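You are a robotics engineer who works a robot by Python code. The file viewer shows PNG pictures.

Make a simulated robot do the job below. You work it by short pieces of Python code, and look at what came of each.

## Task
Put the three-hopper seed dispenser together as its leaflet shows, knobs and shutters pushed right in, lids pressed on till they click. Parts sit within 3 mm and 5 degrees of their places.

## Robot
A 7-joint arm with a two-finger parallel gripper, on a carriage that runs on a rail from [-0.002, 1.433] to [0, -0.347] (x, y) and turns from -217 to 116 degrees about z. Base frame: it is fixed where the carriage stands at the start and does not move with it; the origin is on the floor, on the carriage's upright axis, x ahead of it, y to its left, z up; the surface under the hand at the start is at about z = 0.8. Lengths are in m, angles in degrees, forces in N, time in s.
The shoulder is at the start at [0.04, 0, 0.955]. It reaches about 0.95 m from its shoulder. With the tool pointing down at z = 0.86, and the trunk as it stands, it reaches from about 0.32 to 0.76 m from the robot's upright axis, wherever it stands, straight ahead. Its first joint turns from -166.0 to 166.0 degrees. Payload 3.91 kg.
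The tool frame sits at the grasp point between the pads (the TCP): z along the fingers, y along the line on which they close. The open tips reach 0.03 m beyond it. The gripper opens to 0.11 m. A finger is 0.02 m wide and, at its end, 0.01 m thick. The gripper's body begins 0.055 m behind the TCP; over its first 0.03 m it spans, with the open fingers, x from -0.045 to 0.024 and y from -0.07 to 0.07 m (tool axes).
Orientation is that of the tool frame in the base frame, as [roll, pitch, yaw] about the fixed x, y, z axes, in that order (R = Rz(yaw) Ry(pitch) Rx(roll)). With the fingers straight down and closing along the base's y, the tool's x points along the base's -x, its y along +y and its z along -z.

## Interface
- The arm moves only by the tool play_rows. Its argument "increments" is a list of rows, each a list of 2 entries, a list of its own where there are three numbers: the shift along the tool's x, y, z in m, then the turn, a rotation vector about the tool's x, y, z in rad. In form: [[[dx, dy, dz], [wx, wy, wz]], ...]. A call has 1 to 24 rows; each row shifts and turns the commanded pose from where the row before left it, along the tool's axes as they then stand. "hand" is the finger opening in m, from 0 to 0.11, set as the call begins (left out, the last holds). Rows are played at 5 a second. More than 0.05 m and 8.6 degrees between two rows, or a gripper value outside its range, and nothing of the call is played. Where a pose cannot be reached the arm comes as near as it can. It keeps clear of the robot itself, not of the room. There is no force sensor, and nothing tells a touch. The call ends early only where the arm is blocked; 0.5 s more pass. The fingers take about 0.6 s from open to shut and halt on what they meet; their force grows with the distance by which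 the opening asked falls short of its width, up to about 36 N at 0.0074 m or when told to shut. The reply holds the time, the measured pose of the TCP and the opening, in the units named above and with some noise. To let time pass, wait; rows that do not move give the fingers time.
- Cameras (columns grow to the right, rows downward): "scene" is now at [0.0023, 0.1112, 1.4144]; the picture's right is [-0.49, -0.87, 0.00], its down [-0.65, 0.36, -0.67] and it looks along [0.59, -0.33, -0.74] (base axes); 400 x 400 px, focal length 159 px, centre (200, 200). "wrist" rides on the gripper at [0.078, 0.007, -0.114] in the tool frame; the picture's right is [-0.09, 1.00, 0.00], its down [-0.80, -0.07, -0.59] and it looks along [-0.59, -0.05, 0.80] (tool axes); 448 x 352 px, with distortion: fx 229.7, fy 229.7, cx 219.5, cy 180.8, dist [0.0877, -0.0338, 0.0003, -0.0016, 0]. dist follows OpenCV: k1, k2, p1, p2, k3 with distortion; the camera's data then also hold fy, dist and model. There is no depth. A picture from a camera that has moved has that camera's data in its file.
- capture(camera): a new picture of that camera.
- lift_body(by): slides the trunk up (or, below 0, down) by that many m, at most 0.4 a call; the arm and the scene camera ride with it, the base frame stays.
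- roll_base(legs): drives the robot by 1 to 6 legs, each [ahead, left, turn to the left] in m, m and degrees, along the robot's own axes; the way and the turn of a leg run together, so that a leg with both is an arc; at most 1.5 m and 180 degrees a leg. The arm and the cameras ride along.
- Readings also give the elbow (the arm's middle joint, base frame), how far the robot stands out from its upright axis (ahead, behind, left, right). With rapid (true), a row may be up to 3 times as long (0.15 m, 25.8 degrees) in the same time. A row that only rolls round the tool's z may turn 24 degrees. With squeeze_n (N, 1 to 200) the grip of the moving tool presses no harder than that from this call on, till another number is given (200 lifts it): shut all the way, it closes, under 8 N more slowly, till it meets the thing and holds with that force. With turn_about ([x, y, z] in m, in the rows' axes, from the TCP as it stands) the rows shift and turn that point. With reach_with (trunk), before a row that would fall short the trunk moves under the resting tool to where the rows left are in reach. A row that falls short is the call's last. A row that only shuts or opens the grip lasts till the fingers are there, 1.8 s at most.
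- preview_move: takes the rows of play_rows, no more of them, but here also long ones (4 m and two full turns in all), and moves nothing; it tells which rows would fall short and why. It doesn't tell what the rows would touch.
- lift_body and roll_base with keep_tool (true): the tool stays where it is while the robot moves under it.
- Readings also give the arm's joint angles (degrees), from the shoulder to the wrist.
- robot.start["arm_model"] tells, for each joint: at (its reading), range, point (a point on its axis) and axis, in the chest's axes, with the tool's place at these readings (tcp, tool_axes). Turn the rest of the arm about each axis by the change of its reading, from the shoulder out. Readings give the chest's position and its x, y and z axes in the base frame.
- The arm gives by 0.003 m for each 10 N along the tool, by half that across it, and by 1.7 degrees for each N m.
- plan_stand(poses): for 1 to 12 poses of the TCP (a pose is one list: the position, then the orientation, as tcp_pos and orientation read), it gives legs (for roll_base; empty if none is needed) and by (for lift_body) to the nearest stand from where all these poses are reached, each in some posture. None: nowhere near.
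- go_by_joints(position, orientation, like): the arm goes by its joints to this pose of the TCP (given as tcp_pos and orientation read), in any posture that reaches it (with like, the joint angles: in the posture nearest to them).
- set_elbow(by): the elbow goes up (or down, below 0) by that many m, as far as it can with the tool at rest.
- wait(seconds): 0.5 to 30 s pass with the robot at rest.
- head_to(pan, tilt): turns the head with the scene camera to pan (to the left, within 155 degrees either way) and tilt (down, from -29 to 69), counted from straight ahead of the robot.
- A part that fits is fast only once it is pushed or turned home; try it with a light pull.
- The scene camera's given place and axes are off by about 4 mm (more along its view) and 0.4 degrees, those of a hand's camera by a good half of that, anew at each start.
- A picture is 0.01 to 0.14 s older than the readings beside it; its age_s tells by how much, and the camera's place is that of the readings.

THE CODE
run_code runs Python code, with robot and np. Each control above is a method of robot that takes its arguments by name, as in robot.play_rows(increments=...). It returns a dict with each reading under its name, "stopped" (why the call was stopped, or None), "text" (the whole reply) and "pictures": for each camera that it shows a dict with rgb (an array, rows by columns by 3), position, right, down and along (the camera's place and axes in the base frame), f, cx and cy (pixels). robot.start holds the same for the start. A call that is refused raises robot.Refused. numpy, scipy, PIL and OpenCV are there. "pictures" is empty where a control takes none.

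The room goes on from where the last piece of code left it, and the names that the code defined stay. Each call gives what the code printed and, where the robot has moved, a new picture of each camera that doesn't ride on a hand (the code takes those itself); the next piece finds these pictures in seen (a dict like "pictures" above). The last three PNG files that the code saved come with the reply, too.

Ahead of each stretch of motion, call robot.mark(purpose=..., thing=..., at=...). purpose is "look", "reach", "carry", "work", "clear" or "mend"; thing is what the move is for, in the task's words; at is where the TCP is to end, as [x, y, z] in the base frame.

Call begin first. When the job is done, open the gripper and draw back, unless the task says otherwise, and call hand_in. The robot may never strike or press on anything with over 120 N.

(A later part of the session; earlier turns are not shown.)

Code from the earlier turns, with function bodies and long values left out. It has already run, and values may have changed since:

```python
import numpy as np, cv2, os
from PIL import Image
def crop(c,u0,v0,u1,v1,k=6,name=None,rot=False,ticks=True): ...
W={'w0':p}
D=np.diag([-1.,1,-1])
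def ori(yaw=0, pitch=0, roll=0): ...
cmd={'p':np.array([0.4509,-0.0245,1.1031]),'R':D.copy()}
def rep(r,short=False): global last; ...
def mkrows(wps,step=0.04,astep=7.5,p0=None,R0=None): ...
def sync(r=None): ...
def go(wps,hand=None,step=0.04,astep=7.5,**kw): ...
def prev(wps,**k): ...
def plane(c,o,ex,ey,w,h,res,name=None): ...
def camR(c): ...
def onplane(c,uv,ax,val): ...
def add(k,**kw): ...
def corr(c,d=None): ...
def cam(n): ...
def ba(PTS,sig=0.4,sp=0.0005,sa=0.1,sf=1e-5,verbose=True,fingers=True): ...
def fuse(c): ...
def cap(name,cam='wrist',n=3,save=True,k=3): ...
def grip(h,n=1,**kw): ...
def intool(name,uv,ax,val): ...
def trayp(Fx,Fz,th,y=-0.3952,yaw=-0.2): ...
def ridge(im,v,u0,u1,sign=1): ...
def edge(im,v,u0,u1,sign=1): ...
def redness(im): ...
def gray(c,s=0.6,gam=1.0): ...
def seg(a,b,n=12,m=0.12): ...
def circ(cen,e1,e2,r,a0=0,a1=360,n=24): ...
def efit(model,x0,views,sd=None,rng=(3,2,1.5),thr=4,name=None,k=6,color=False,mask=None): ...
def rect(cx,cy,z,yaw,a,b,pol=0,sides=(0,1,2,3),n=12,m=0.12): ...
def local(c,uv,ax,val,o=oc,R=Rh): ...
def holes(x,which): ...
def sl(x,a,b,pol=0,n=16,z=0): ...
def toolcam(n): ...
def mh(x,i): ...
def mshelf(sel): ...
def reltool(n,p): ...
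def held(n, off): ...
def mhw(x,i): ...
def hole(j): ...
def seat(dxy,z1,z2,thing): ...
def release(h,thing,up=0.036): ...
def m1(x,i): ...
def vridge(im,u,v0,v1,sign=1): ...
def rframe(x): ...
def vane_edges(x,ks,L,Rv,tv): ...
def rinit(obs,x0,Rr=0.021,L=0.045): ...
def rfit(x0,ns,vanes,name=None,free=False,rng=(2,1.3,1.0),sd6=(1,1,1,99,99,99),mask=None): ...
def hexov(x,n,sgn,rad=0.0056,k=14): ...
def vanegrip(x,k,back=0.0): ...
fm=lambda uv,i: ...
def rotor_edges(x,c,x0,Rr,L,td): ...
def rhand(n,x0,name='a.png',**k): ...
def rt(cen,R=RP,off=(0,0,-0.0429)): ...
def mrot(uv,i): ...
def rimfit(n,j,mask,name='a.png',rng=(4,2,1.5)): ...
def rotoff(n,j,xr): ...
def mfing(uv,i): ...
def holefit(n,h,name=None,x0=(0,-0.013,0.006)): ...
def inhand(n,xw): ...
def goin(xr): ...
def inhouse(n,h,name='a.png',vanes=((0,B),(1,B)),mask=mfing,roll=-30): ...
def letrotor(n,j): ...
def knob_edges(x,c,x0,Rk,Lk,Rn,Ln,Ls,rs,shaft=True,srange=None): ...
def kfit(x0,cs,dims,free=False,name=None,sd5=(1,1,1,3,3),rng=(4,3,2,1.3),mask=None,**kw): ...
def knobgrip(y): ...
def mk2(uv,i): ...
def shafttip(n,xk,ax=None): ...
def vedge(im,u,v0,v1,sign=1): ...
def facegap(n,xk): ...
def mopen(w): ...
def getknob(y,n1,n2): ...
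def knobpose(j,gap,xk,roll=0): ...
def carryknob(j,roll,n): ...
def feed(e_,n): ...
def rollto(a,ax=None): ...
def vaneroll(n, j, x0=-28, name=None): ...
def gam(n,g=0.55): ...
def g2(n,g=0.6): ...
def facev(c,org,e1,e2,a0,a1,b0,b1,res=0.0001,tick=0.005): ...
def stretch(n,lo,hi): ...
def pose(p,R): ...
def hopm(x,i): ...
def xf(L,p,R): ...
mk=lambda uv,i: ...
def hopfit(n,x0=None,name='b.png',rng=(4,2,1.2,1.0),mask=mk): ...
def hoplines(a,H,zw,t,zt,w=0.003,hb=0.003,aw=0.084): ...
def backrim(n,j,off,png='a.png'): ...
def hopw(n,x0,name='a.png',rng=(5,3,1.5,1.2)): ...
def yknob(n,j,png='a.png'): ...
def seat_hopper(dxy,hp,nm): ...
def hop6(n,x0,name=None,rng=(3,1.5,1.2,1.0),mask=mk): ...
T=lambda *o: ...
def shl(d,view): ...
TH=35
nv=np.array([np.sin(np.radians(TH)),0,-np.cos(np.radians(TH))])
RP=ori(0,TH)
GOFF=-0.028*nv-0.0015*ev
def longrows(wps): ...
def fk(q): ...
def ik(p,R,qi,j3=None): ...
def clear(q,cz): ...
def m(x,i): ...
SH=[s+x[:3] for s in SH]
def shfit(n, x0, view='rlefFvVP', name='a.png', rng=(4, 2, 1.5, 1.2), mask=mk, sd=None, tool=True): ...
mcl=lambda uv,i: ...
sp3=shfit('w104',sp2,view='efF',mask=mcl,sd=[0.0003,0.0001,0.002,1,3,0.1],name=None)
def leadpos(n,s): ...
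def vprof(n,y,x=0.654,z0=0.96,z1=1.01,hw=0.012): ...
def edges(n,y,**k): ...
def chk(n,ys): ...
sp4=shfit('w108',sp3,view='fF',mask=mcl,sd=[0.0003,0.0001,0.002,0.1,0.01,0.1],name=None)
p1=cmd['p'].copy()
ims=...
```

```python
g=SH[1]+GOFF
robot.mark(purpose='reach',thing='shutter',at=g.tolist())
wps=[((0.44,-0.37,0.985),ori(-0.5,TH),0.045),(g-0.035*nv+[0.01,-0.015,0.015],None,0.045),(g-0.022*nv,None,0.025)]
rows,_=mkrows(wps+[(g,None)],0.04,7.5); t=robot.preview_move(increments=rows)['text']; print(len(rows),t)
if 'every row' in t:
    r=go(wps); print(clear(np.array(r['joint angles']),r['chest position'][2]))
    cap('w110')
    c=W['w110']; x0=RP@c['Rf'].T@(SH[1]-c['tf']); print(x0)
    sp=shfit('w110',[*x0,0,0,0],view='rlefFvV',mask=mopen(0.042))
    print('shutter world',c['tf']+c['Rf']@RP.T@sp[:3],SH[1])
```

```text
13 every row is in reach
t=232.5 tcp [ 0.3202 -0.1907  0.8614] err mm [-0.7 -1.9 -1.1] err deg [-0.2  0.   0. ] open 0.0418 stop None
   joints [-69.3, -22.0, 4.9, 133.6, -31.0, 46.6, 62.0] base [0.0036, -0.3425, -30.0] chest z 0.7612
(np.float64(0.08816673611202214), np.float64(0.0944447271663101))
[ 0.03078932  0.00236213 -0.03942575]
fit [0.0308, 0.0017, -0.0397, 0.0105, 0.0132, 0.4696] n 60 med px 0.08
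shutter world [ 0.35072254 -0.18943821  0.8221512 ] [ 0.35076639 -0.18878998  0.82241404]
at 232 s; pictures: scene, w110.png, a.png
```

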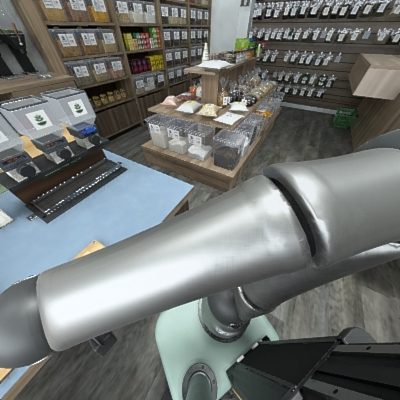

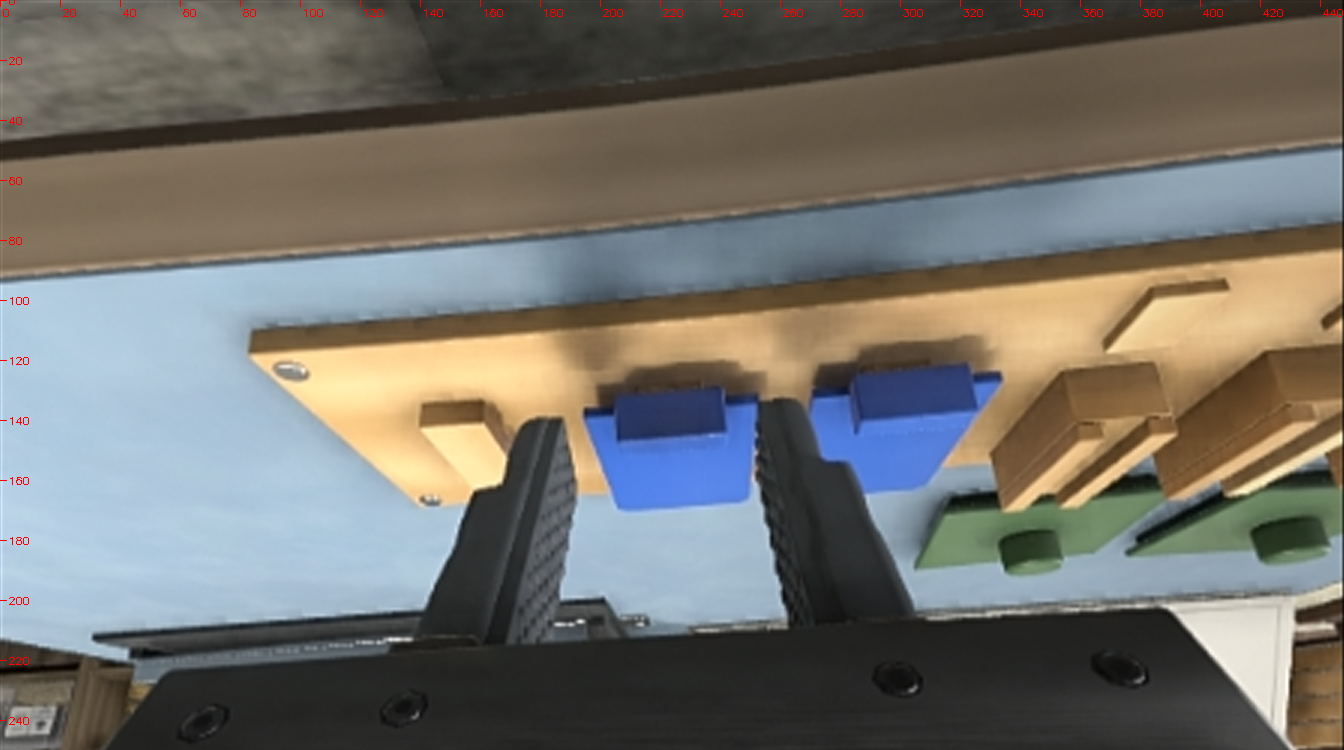

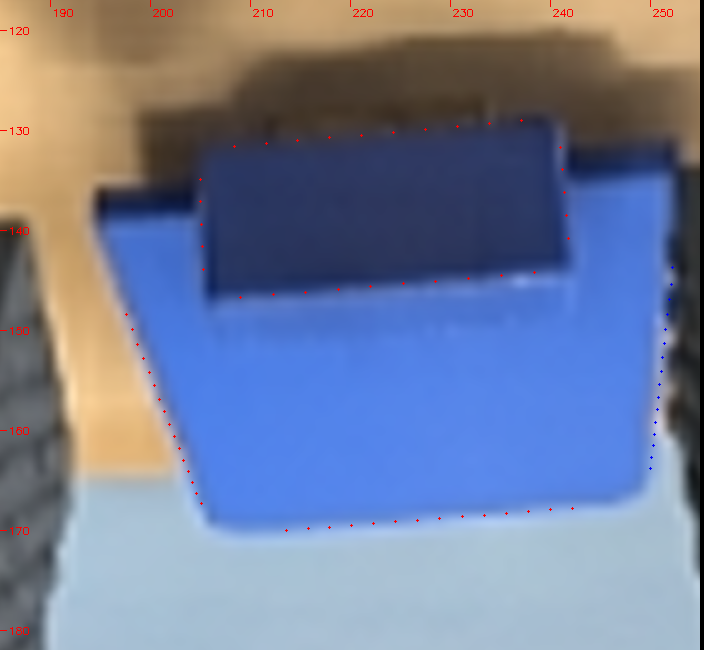

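```python
WANT=np.array([0.0174,-0.0002,-0.0230])
r=go([(cmd['p']+sp[:3]-WANT,ori(-0.2,TH),0.012)])
r=grip(0.0); cap('w111',save=False)
sp2=shfit('w111',[*WANT,0,0,0],view='efF',mask=mcl,sd=[0.0007,0.0001,0.002,0.3,1,0.1])
```

```text
t=233.2 tcp [ 0.3336 -0.1898  0.8437] err mm [-0.6 -2.9 -2.1] err deg [-0.1  0.3  0.3] open 0.0418 stop None
   joints [-68.1, -19.4, 4.2, 134.6, -32.5, 42.6, 62.4] base [0.0036, -0.3425, -30.0] chest z 0.7612
t=233.7 tcp [ 0.3333 -0.1893  0.8438] err mm [-0.9 -2.4 -2. ] err deg [-0.1  0.3  0.3] open 0.027 stop None
fit [0.0173, -0.0002, -0.0227, -0.3386, -0.1339, 0.007] n 31 med px 0.11
at 234 s; pictures: scene, a.png
```

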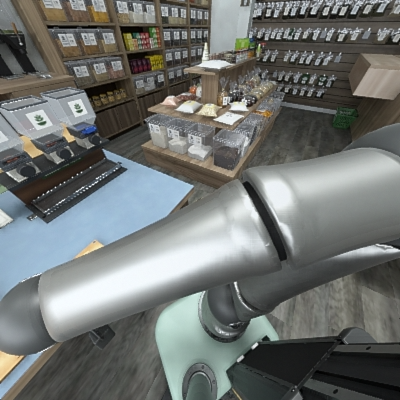

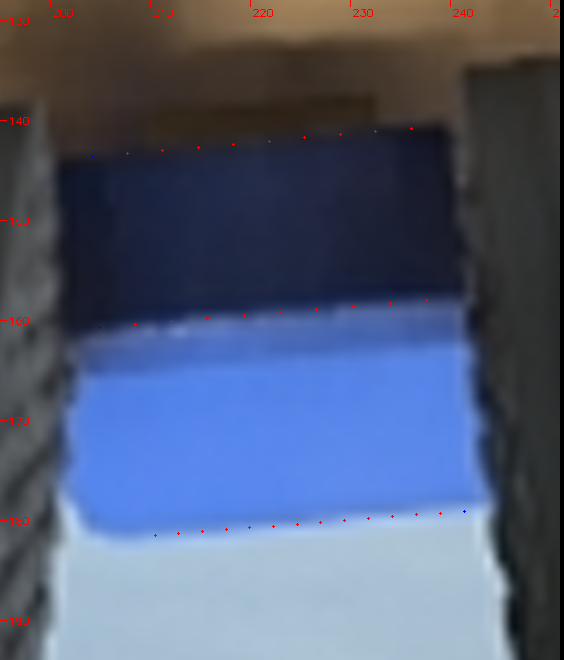

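```python
def planview(n,s,res=0.0001):
    c=toolcam(n); c['rgb']=gam(n,0.9); Rl=(RP@D.T).T
    return facev(c,Rl@np.array([s[0],0,s[2]]),Rl@[0,-1,0],Rl@[1,0,0],-0.03,0.03,0.03,0.08,res=res)
ims=[planview('w102',[0.0175,0,-0.0229]),planview('w103',[0.0174,0,-0.0233])]
ims2=[planview('w110',[0.0308,0,-0.0397]),planview('w111',[0.0173,0,-0.0226])]
Image.fromarray(np.concatenate([np.concatenate(ims,1),np.concatenate(ims2,1)],0)).save('a.png')
```

```text
at 234 s; pictures: a.png
```

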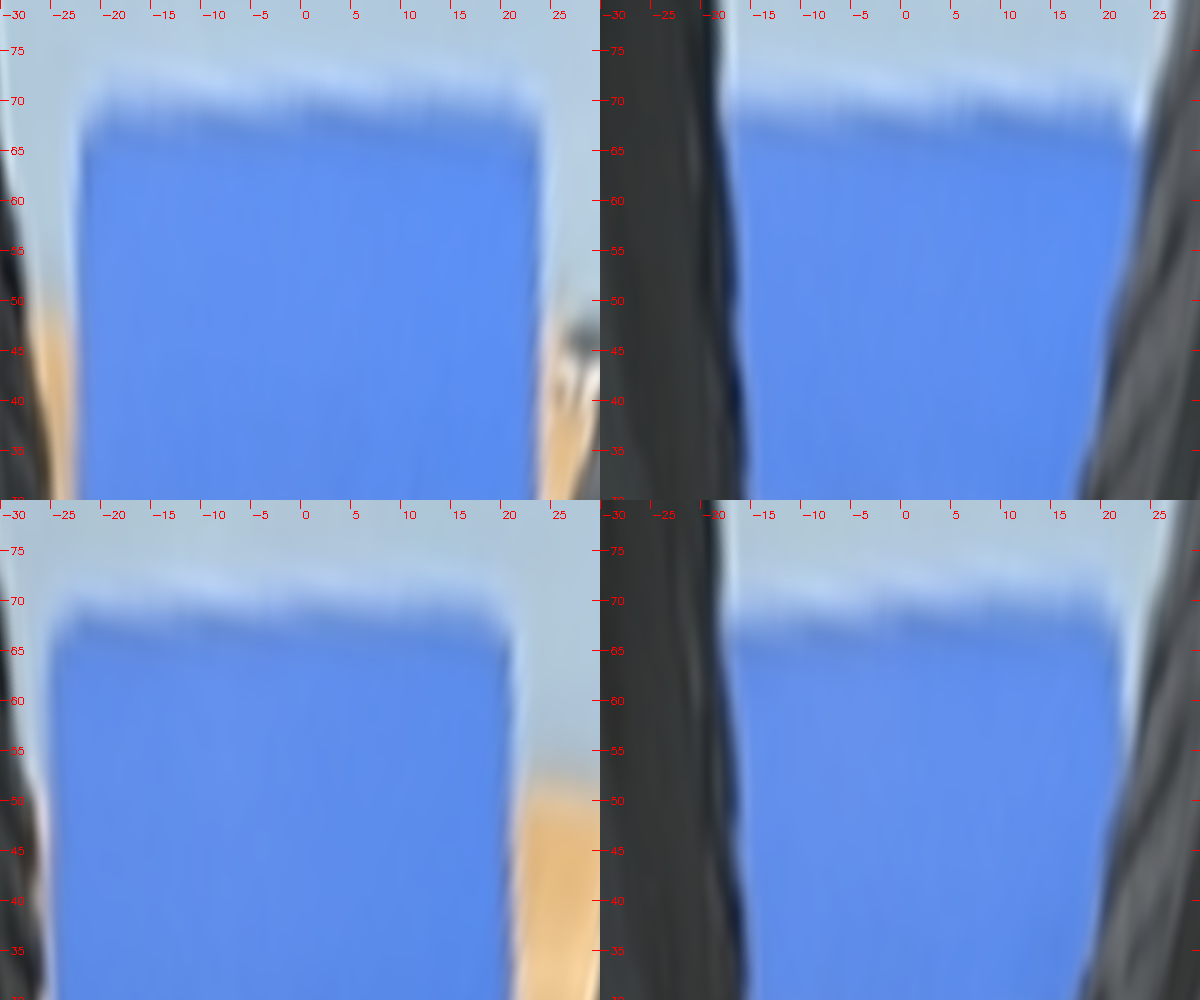

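```python
robot.mark(purpose='carry',thing='shutter',at=[0.545,-0.410,1.0125])
g=cmd['p'].copy()
wps=[(g+[0.002,0,0.03],None,0.02),((0.43,-0.325,0.97),ori(-0.6,TH)),((0.505,-0.403,1.012),ori(-0.9,TH)),((0.545,-0.4105,1.0128),None,0.025)]
r=go(wps); cap('w112')
sp3=shfit('w112',sp2,view='efF',mask=mcl,sd=[0.0003,0.0001,0.002,1,3,0.1],name=None)
print(leadpos('w112',sp3))
ims=[facev(stretch('w112',10,140),[0.654,y,0.969],[0,-1,0],[0,0,1],-0.045,0.045,-0.005,0.035,res=0.00007) for y in(-0.410,-0.308)]
Image.fromarray(np.concatenate(ims,0)).save('a.png')
Image.fromarray(planview('w112',sp3)).save('b.png')
chk('w112',(-0.412,-0.308))
```

```text
t=237.3 tcp [ 0.5469 -0.4115  1.0108] err mm [ 1.9 -1.  -2. ] err deg [-0.1  0.2  0.4] open 0.027 stop None
   joints [-70.0, -0.2, -46.7, 90.4, 3.8, 55.1, -7.3] base [0.0036, -0.3425, -30.0] chest z 0.762
fit [0.0173, -0.0002, -0.0228, -0.5615, -0.2969, 0.0079] n 30 med px 0.13
[ 0.63317371 -0.41223097  0.98812509]
w112 -0.412 [(20.9, 5), (23.2, -17), (25.4, 12), (28.3, 16), (31.4, -10), (40.8, 22), (45.8, -50)]
w112 -0.308 [(24.0, -9), (25.8, 14), (28.6, 14), (31.9, -7), (41.4, 32), (46.0, -63)]
at 237 s; pictures: scene, w112.png, a.png, b.png
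```

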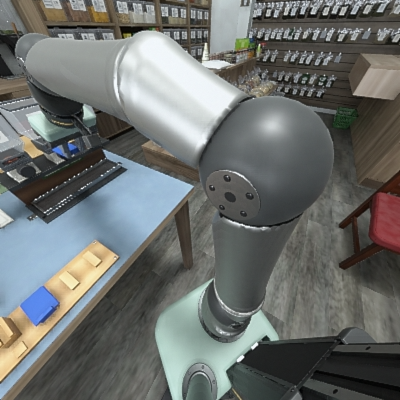

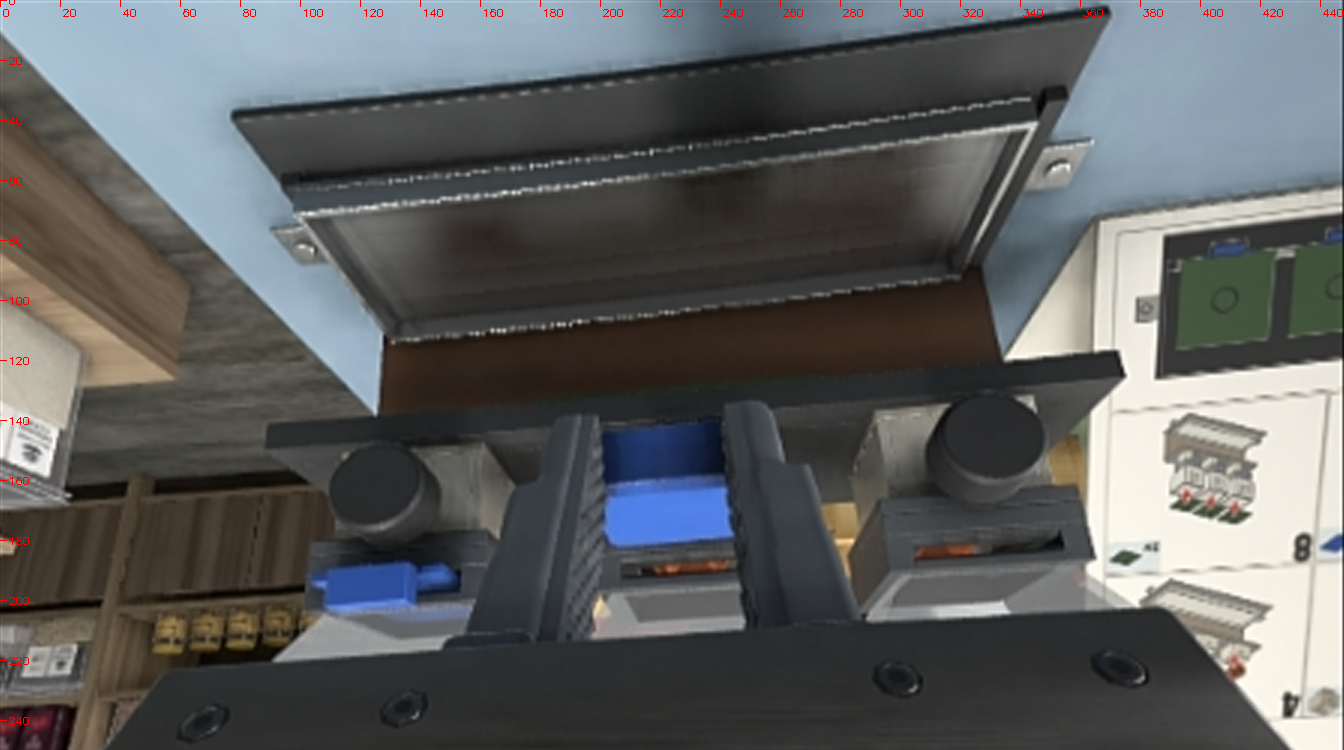

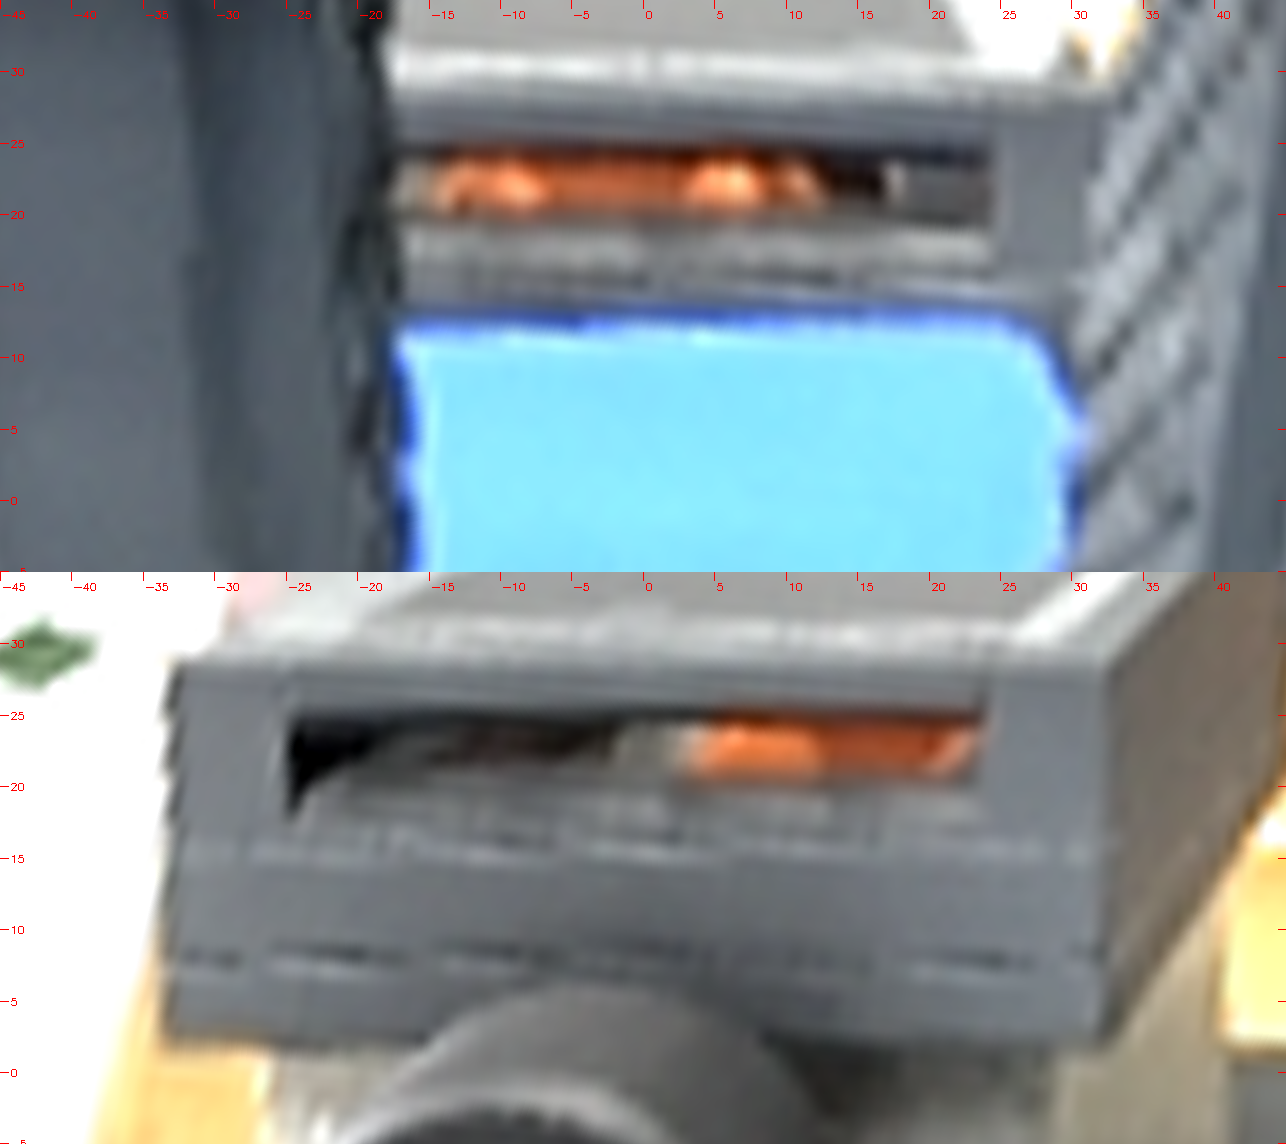

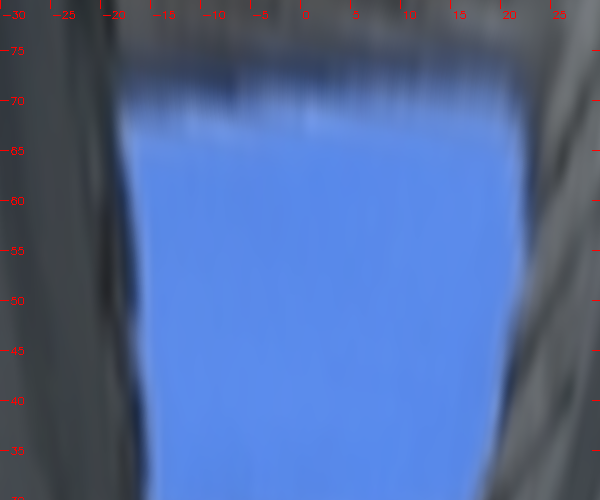

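```python
p0=cmd['p'].copy()+[0,0.0008,0.0016]
r=go([(p0+[0.011,0,0],ori(-1.0,TH,0.8),0.012),(p0+[0.0305,0,0],None,0.005)])
cap('w113',save=False)
print(leadpos('w113',sp3)+[0,0.001,0])
chk('w113',(-0.412,-0.308))
ims=[facev(stretch('w113',10,200),[0.654,-0.41,0.969],[0,-1,0],[0,0,1],-0.14,0.14,-0.05,0.045,res=0.0002,tick=0.01)]
Image.fromarray(np.concatenate(ims,0)).save('a.png')
```

```text
t=238.6 tcp [ 0.5769 -0.4095  1.0125] err mm [ 1.4  0.2 -1.9] err deg [-0.4  0.1  0.4] open 0.027 stop None
   joints [-66.5, 6.3, -47.6, 84.7, 12.1, 56.8, -12.2] base [0.0036, -0.3425, -30.0] chest z 0.762
[ 0.66331733 -0.40926152  0.99060654]
w113 -0.412 [(20.6, -19), (25.0, 10), (27.9, 17), (29.2, 15), (31.3, -10), (42.4, 24), (50.5, 10)]
w113 -0.308 [(19.5, -5), (22.3, -5), (24.5, 14), (29.2, 14), (31.2, -12), (42.3, 16), (50.4, 9)]
at 239 s; pictures: scene, a.png
```

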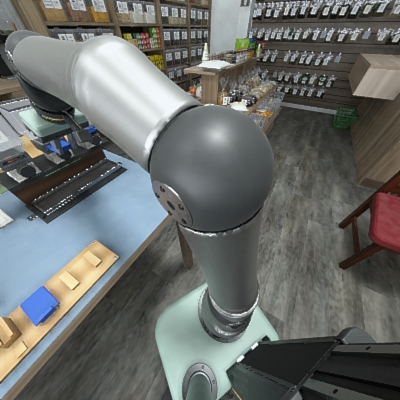

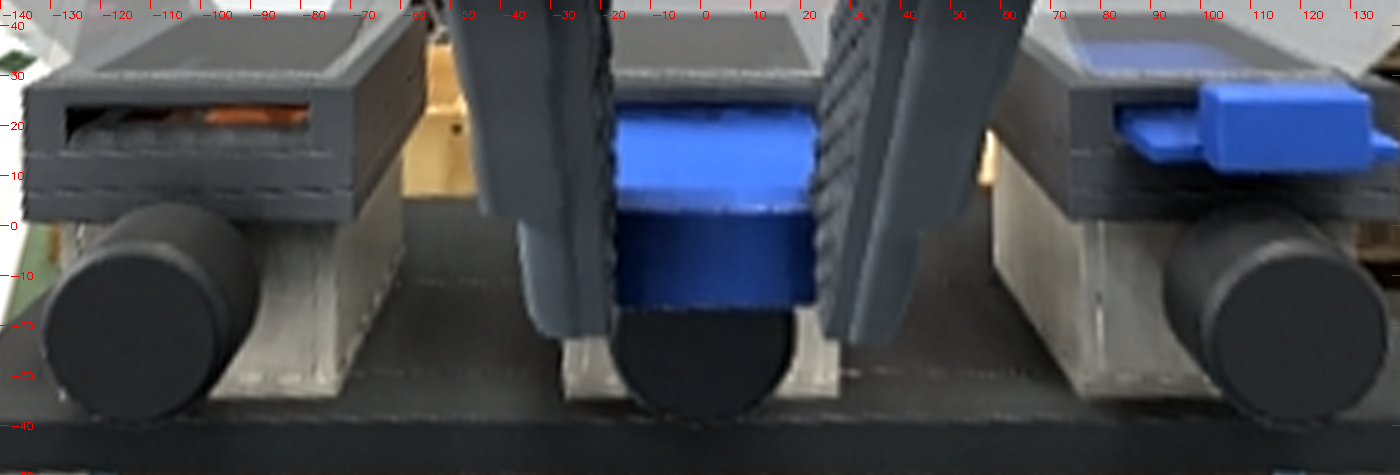

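```python
robot.mark(purpose='work',thing='shutter',at=[0.623,-0.410,1.012])
p1=cmd['p'].copy()
r=go([(p1+[0.008,-0.0004,-0.0007],None,0.008),(p1+[0.043,-0.0005,-0.0009],None,0.009),(p1+[0.049,-0.0005,-0.0009],None,0.002)])
cap('w114',save=False)
print(leadpos('w114',sp3)+[0,0.001,0])
chk('w114',(-0.412,-0.308))
ims=[crop(g2(n,0.6),150,70,330,212,5) for n in('w107','w114')]
Image.fromarray(np.concatenate(ims,1)).save('a.png')
```

```text
t=240.6 tcp [ 0.6235 -0.4091  1.0126] err mm [-1.   1.1 -0.9] err deg [-0.1 -0.1  0.3] open 0.027 stop None
   joints [-61.4, 16.2, -49.4, 75.4, 22.9, 60.3, -17.4] base [0.0036, -0.3425, -30.0] chest z 0.7619
[ 0.70981273 -0.4084079   0.99127997]
w114 -0.412 [(23.5, 29), (27.3, -28), (28.9, 13), (30.6, 26), (40.8, -10), (45.7, 29), (50.4, 7)]
w114 -0.308 [(19.5, -12), (23.1, -5), (24.8, 15), (27.7, 14), (30.1, 18), (31.9, -17), (45.5, 7), (50.4, 19)]
at 241 s; pictures: scene, a.png
```

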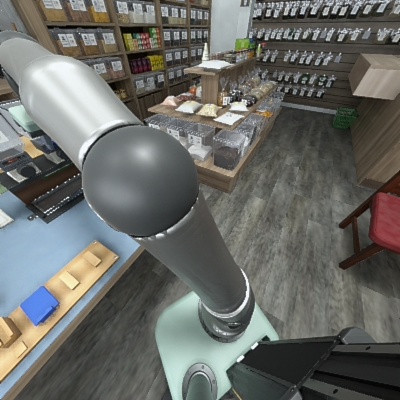

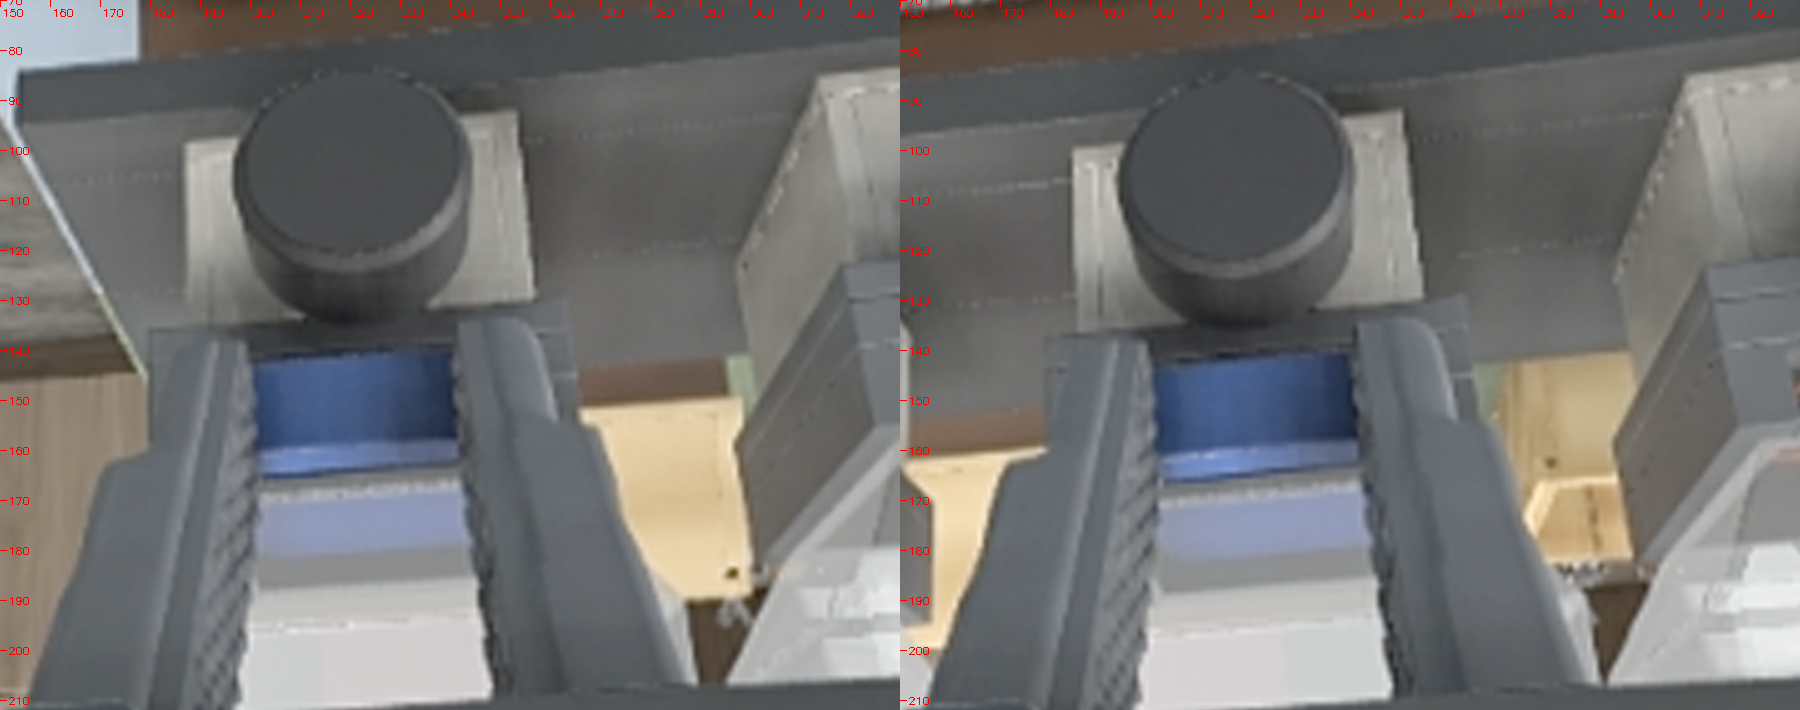

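```python
robot.mark(purpose='clear',thing='shutter',at=[0.58,-0.40,1.036])
p1=cmd['p'].copy()
r=go([(p1+[-0.003,0,0.002],None),(p1+[-0.019,0,0.017],None,0.025),((0.578,-0.400,1.036),ori(-0.6,TH),0.04)],hand=0.042)
cap('w115')
g=SH[0]+GOFF
robot.mark(purpose='reach',thing='shutter',at=g.tolist())
wps=[((0.44,-0.28,0.985),ori(-0.3,TH),0.045),(g-0.035*nv+[0.01,-0.015,0.017],None,0.045),(g-0.022*nv+[0.001,0.002,0.002],None,0.025)]
rows,_=mkrows(wps+[(g,None)],0.04,7.5); t=robot.preview_move(increments=rows)['text']; print(len(rows),t)
if 'every row' in t:
    r=go(wps); print(clear(np.array(r['joint angles']),r['chest position'][2]))
    cap('w116')
    c=W['w116']; x0=RP@c['Rf'].T@(SH[0]-c['tf']); print(x0)
    sp=shfit('w116',[*x0,0,0,0],view='rlefFvV',mask=mopen(0.042))
    print('shutter world',c['tf']+c['Rf']@RP.T@sp[:3],SH[0])
```

```text
t=241.7 tcp [ 0.5777 -0.3991  1.0315] err mm [-0.3  0.9 -4.5] err deg [-0.  -0.   0.3] open 0.0419 stop None
   joints [-69.3, 7.2, -50.1, 81.1, 12.0, 59.8, -11.3] base [0.0037, -0.3425, -30.0] chest z 0.7618
13 every row is in reach
t=244.6 tcp [ 0.32   -0.1278  0.8611] err mm [-1.9 -1.1 -3.4] err deg [-0.1  0.  -0.2] open 0.0419 stop None
   joints [-81.3, -14.0, 2.6, 127.6, -36.3, 50.4, 74.1] base [0.0036, -0.3425, -30.0] chest z 0.7613
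(np.float64(0.11145124522487096), np.float64(0.07972973460916098))
[ 0.0301351  -0.00082899 -0.03890628]
fit [0.0306, -0.0007, -0.0404, -0.047, 0.0981, 0.2891] n 76 med px 0.07
shutter world [ 0.35125625 -0.12856547  0.82095148] [ 0.35076639 -0.12868998  0.82241404]
at 245 s; pictures: scene, w115.png, w116.png, a.png
```

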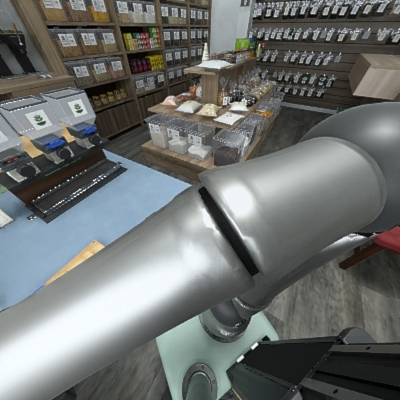

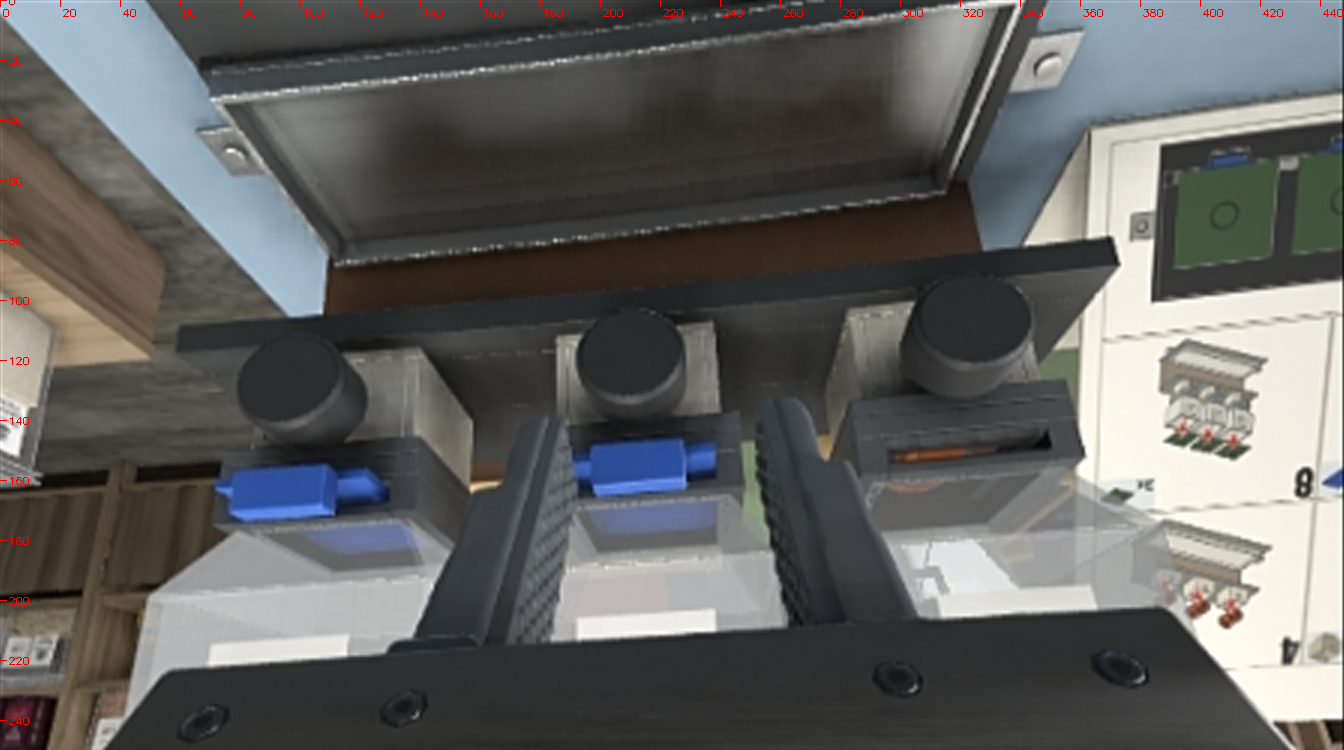

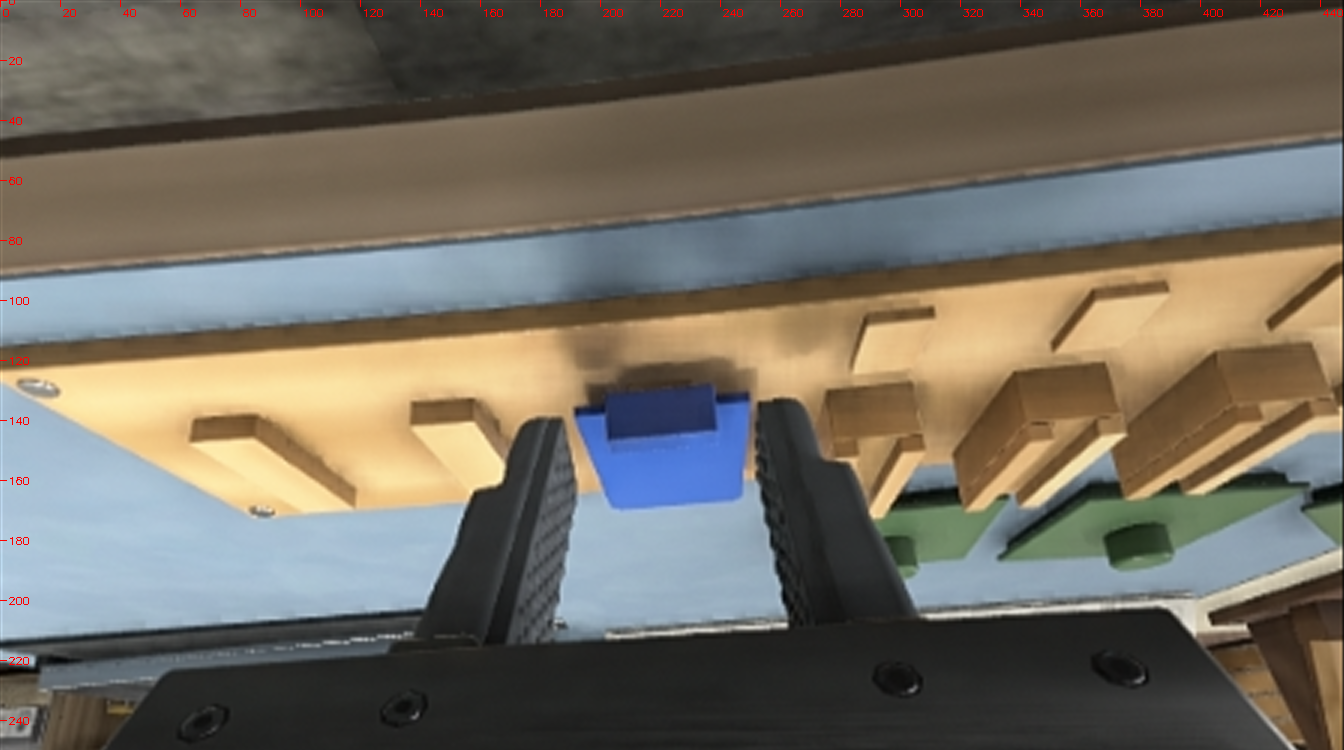

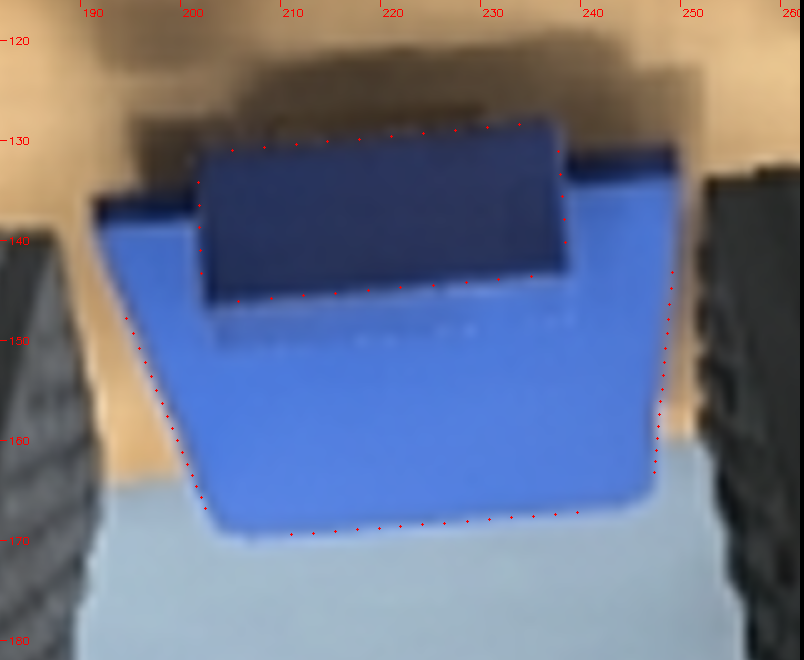

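```python
r=go([(cmd['p']+sp[:3]-WANT+[0,0,0.0003],ori(-0.1,TH),0.012)])
r=grip(0.0); cap('w117',save=False)
sp2=shfit('w117',[*WANT,0,0,0],view='efF',mask=mcl,sd=[0.0007,0.0001,0.002,0.3,1,0.1])
Image.fromarray(planview('w117',sp2)).save('b.png')
g=cmd['p'].copy()
wps=[(g+[0.002,0,0.03],None,0.02),((0.43,-0.23,0.97),ori(-0.2,TH)),((0.505,-0.301,1.014),ori(-0.2,TH)),((0.545,-0.3082,1.016),None,0.025)]
rows,_=mkrows(wps+[((0.627,-0.308,1.016),None)],0.04,7.5); print(robot.preview_move(increments=rows)['text'])
```

```text
t=245.4 tcp [ 0.3338 -0.129   0.8449] err mm [-1.3 -1.8 -2.5] err deg [0.1 0.  0.4] open 0.0419 stop None
   joints [-80.1, -12.1, 1.7, 128.8, -37.7, 46.6, 74.3] base [0.0036, -0.3425, -30.0] chest z 0.7613
t=246.1 tcp [ 0.3337 -0.1288  0.8449] err mm [-1.4 -1.6 -2.5] err deg [0.1 0.  0.4] open 0.0269 stop None
fit [0.0172, -0.0002, -0.0232, -0.0591, 0.2334, 0.0027] n 31 med px 0.1
every row is in reach
at 246 s; pictures: scene, a.png, b.png
```

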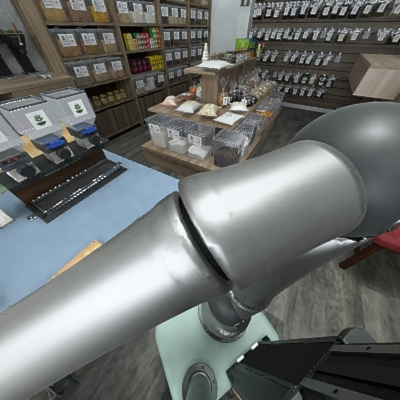

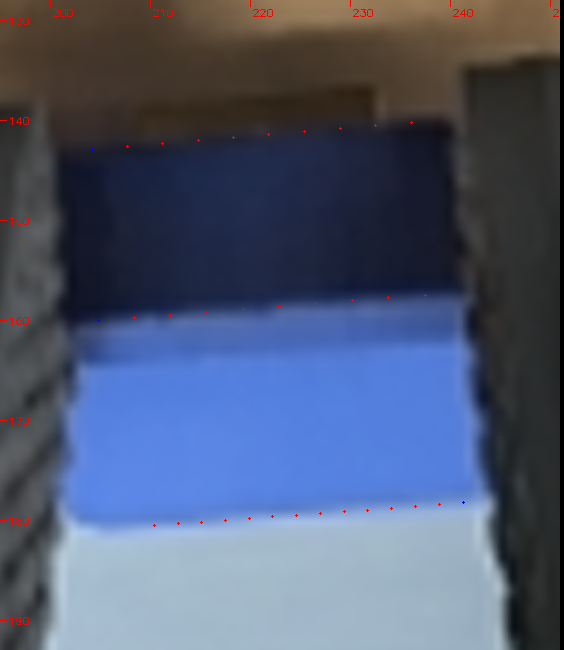

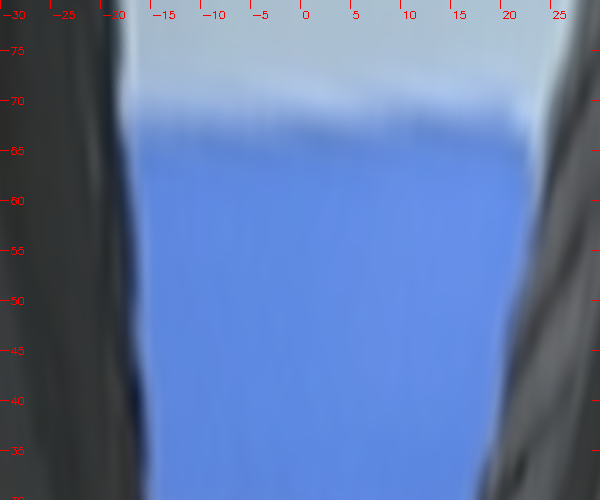

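```python
robot.mark(purpose='carry',thing='shutter',at=[0.545,-0.308,1.013])
r=go(wps); cap('w118')
sp3=shfit('w118',sp2,view='efF',mask=mcl,sd=[0.0003,0.0001,0.002,1,3,0.1],name=None)
print(leadpos('w118',sp3))
ims=[facev(stretch('w118',10,140),[0.654,y,0.969],[0,-1,0],[0,0,1],-0.045,0.045,-0.005,0.035,res=0.00007) for y in(-0.308,-0.410)]
Image.fromarray(np.concatenate(ims,0)).save('a.png')
Image.fromarray(planview('w118',sp3)).save('b.png')
chk('w118',(-0.310,))
```

```text
t=249.0 tcp [ 0.546  -0.309   1.0145] err mm [ 1.  -0.8 -1.5] err deg [-0.  -0.   0.3] open 0.0269 stop None
   joints [-71.8, 0.0, -34.2, 89.5, -5.2, 55.9, 9.2] base [0.0036, -0.3425, -30.0] chest z 0.7615
fit [0.0172, -0.0002, -0.0232, -0.0853, 0.0575, 0.0023] n 30 med px 0.12
[ 0.63206915 -0.30889594  0.99167384]
w118 -0.31 [(19.5, -10), (21.5, 6), (23.8, -13), (25.8, 10), (28.7, 13), (32.0, -6), (42.2, 20), (50.1, -46)]
at 249 s; pictures: scene, w118.png, a.png, b.png
```

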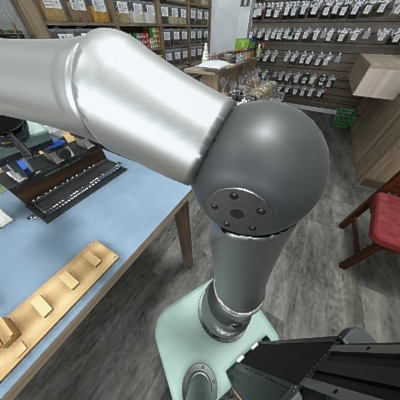

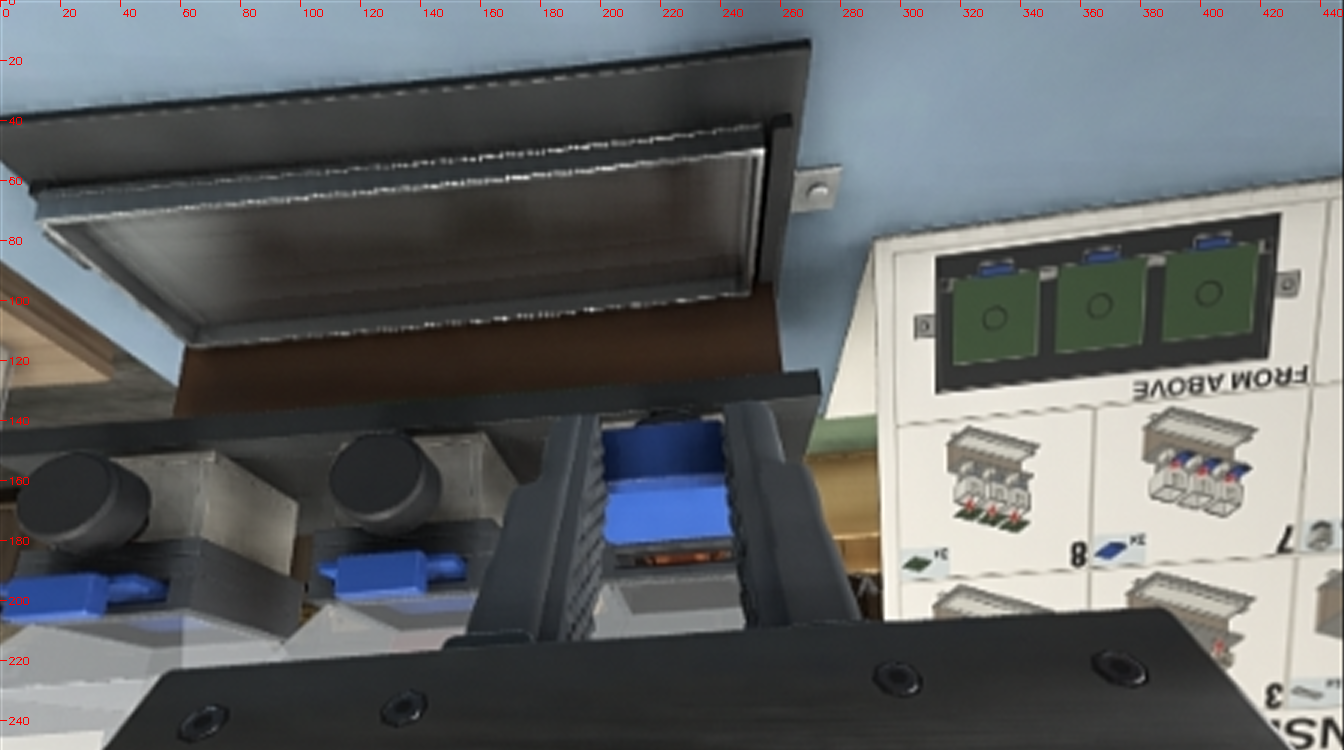

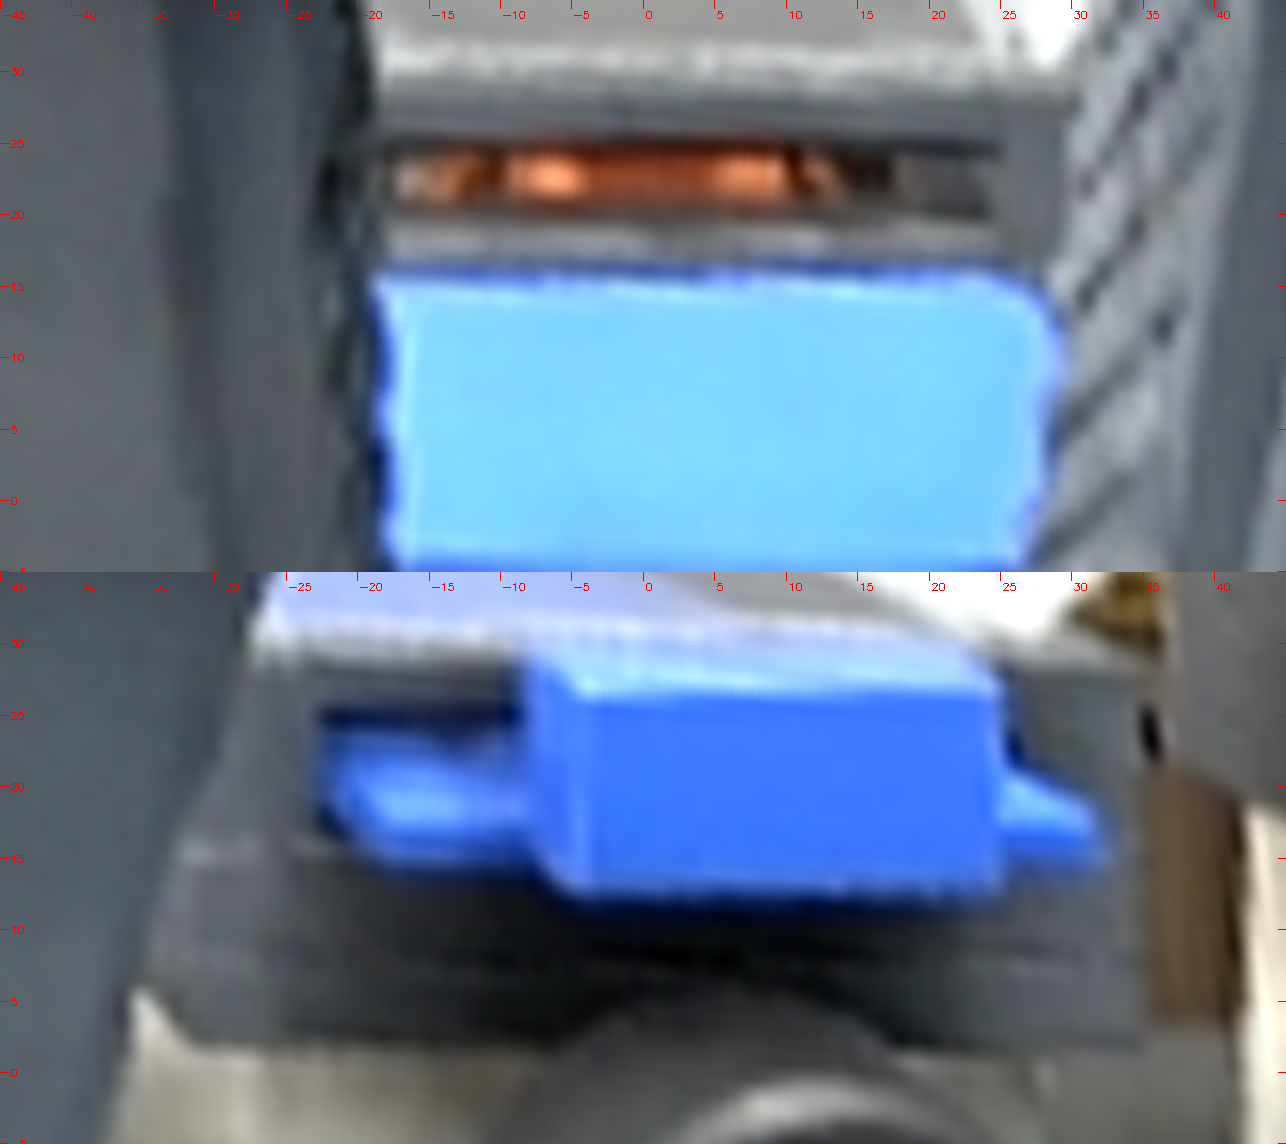

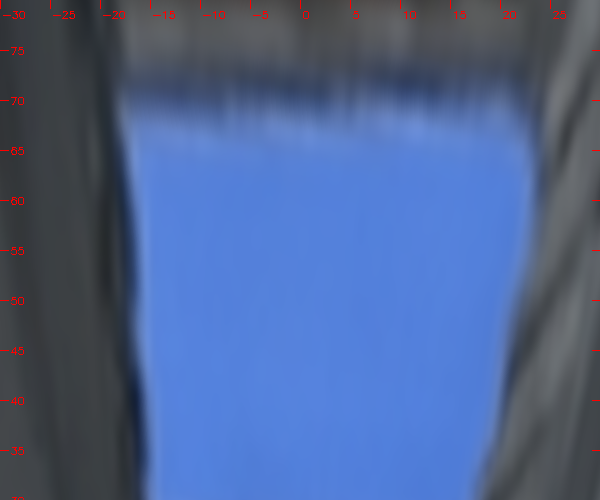

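```python
p0=cmd['p'].copy()+[0,0.0002,-0.0015]
r=go([(p0+[0.012,0,0],None,0.012),(p0+[0.0315,0,0],None,0.005)])
cap('w119',save=False)
print(leadpos('w119',sp3))
chk('w119',(-0.310,-0.41))
ims=[facev(stretch('w119',10,200),[0.654,-0.36,0.969],[0,-1,0],[0,0,1],-0.11,0.11,-0.05,0.045,res=0.00016,tick=0.01)]
Image.fromarray(np.concatenate(ims,0)).save('a.png')
```

```text
t=250.5 tcp [ 0.5716 -0.3094  1.0131] err mm [-4.9 -1.4 -1.4] err deg [0.  0.7 0.2] open 0.0269 stop None
   joints [-69.2, 5.3, -35.1, 84.4, 0.1, 57.1, 5.2] base [0.0036, -0.3425, -30.0] chest z 0.7611
[ 0.65793022 -0.3089552   0.98937343]
w119 -0.31 [(21.6, -18), (24.9, 10), (27.3, -17), (29.8, 7), (31.7, -17), (33.5, 16), (36.3, 13), (43.8, 20)]
w119 -0.41 [(24.9, 15), (31.4, -6), (39.3, 5), (41.9, 10), (50.5, 12)]
at 250 s; pictures: scene, a.png
```

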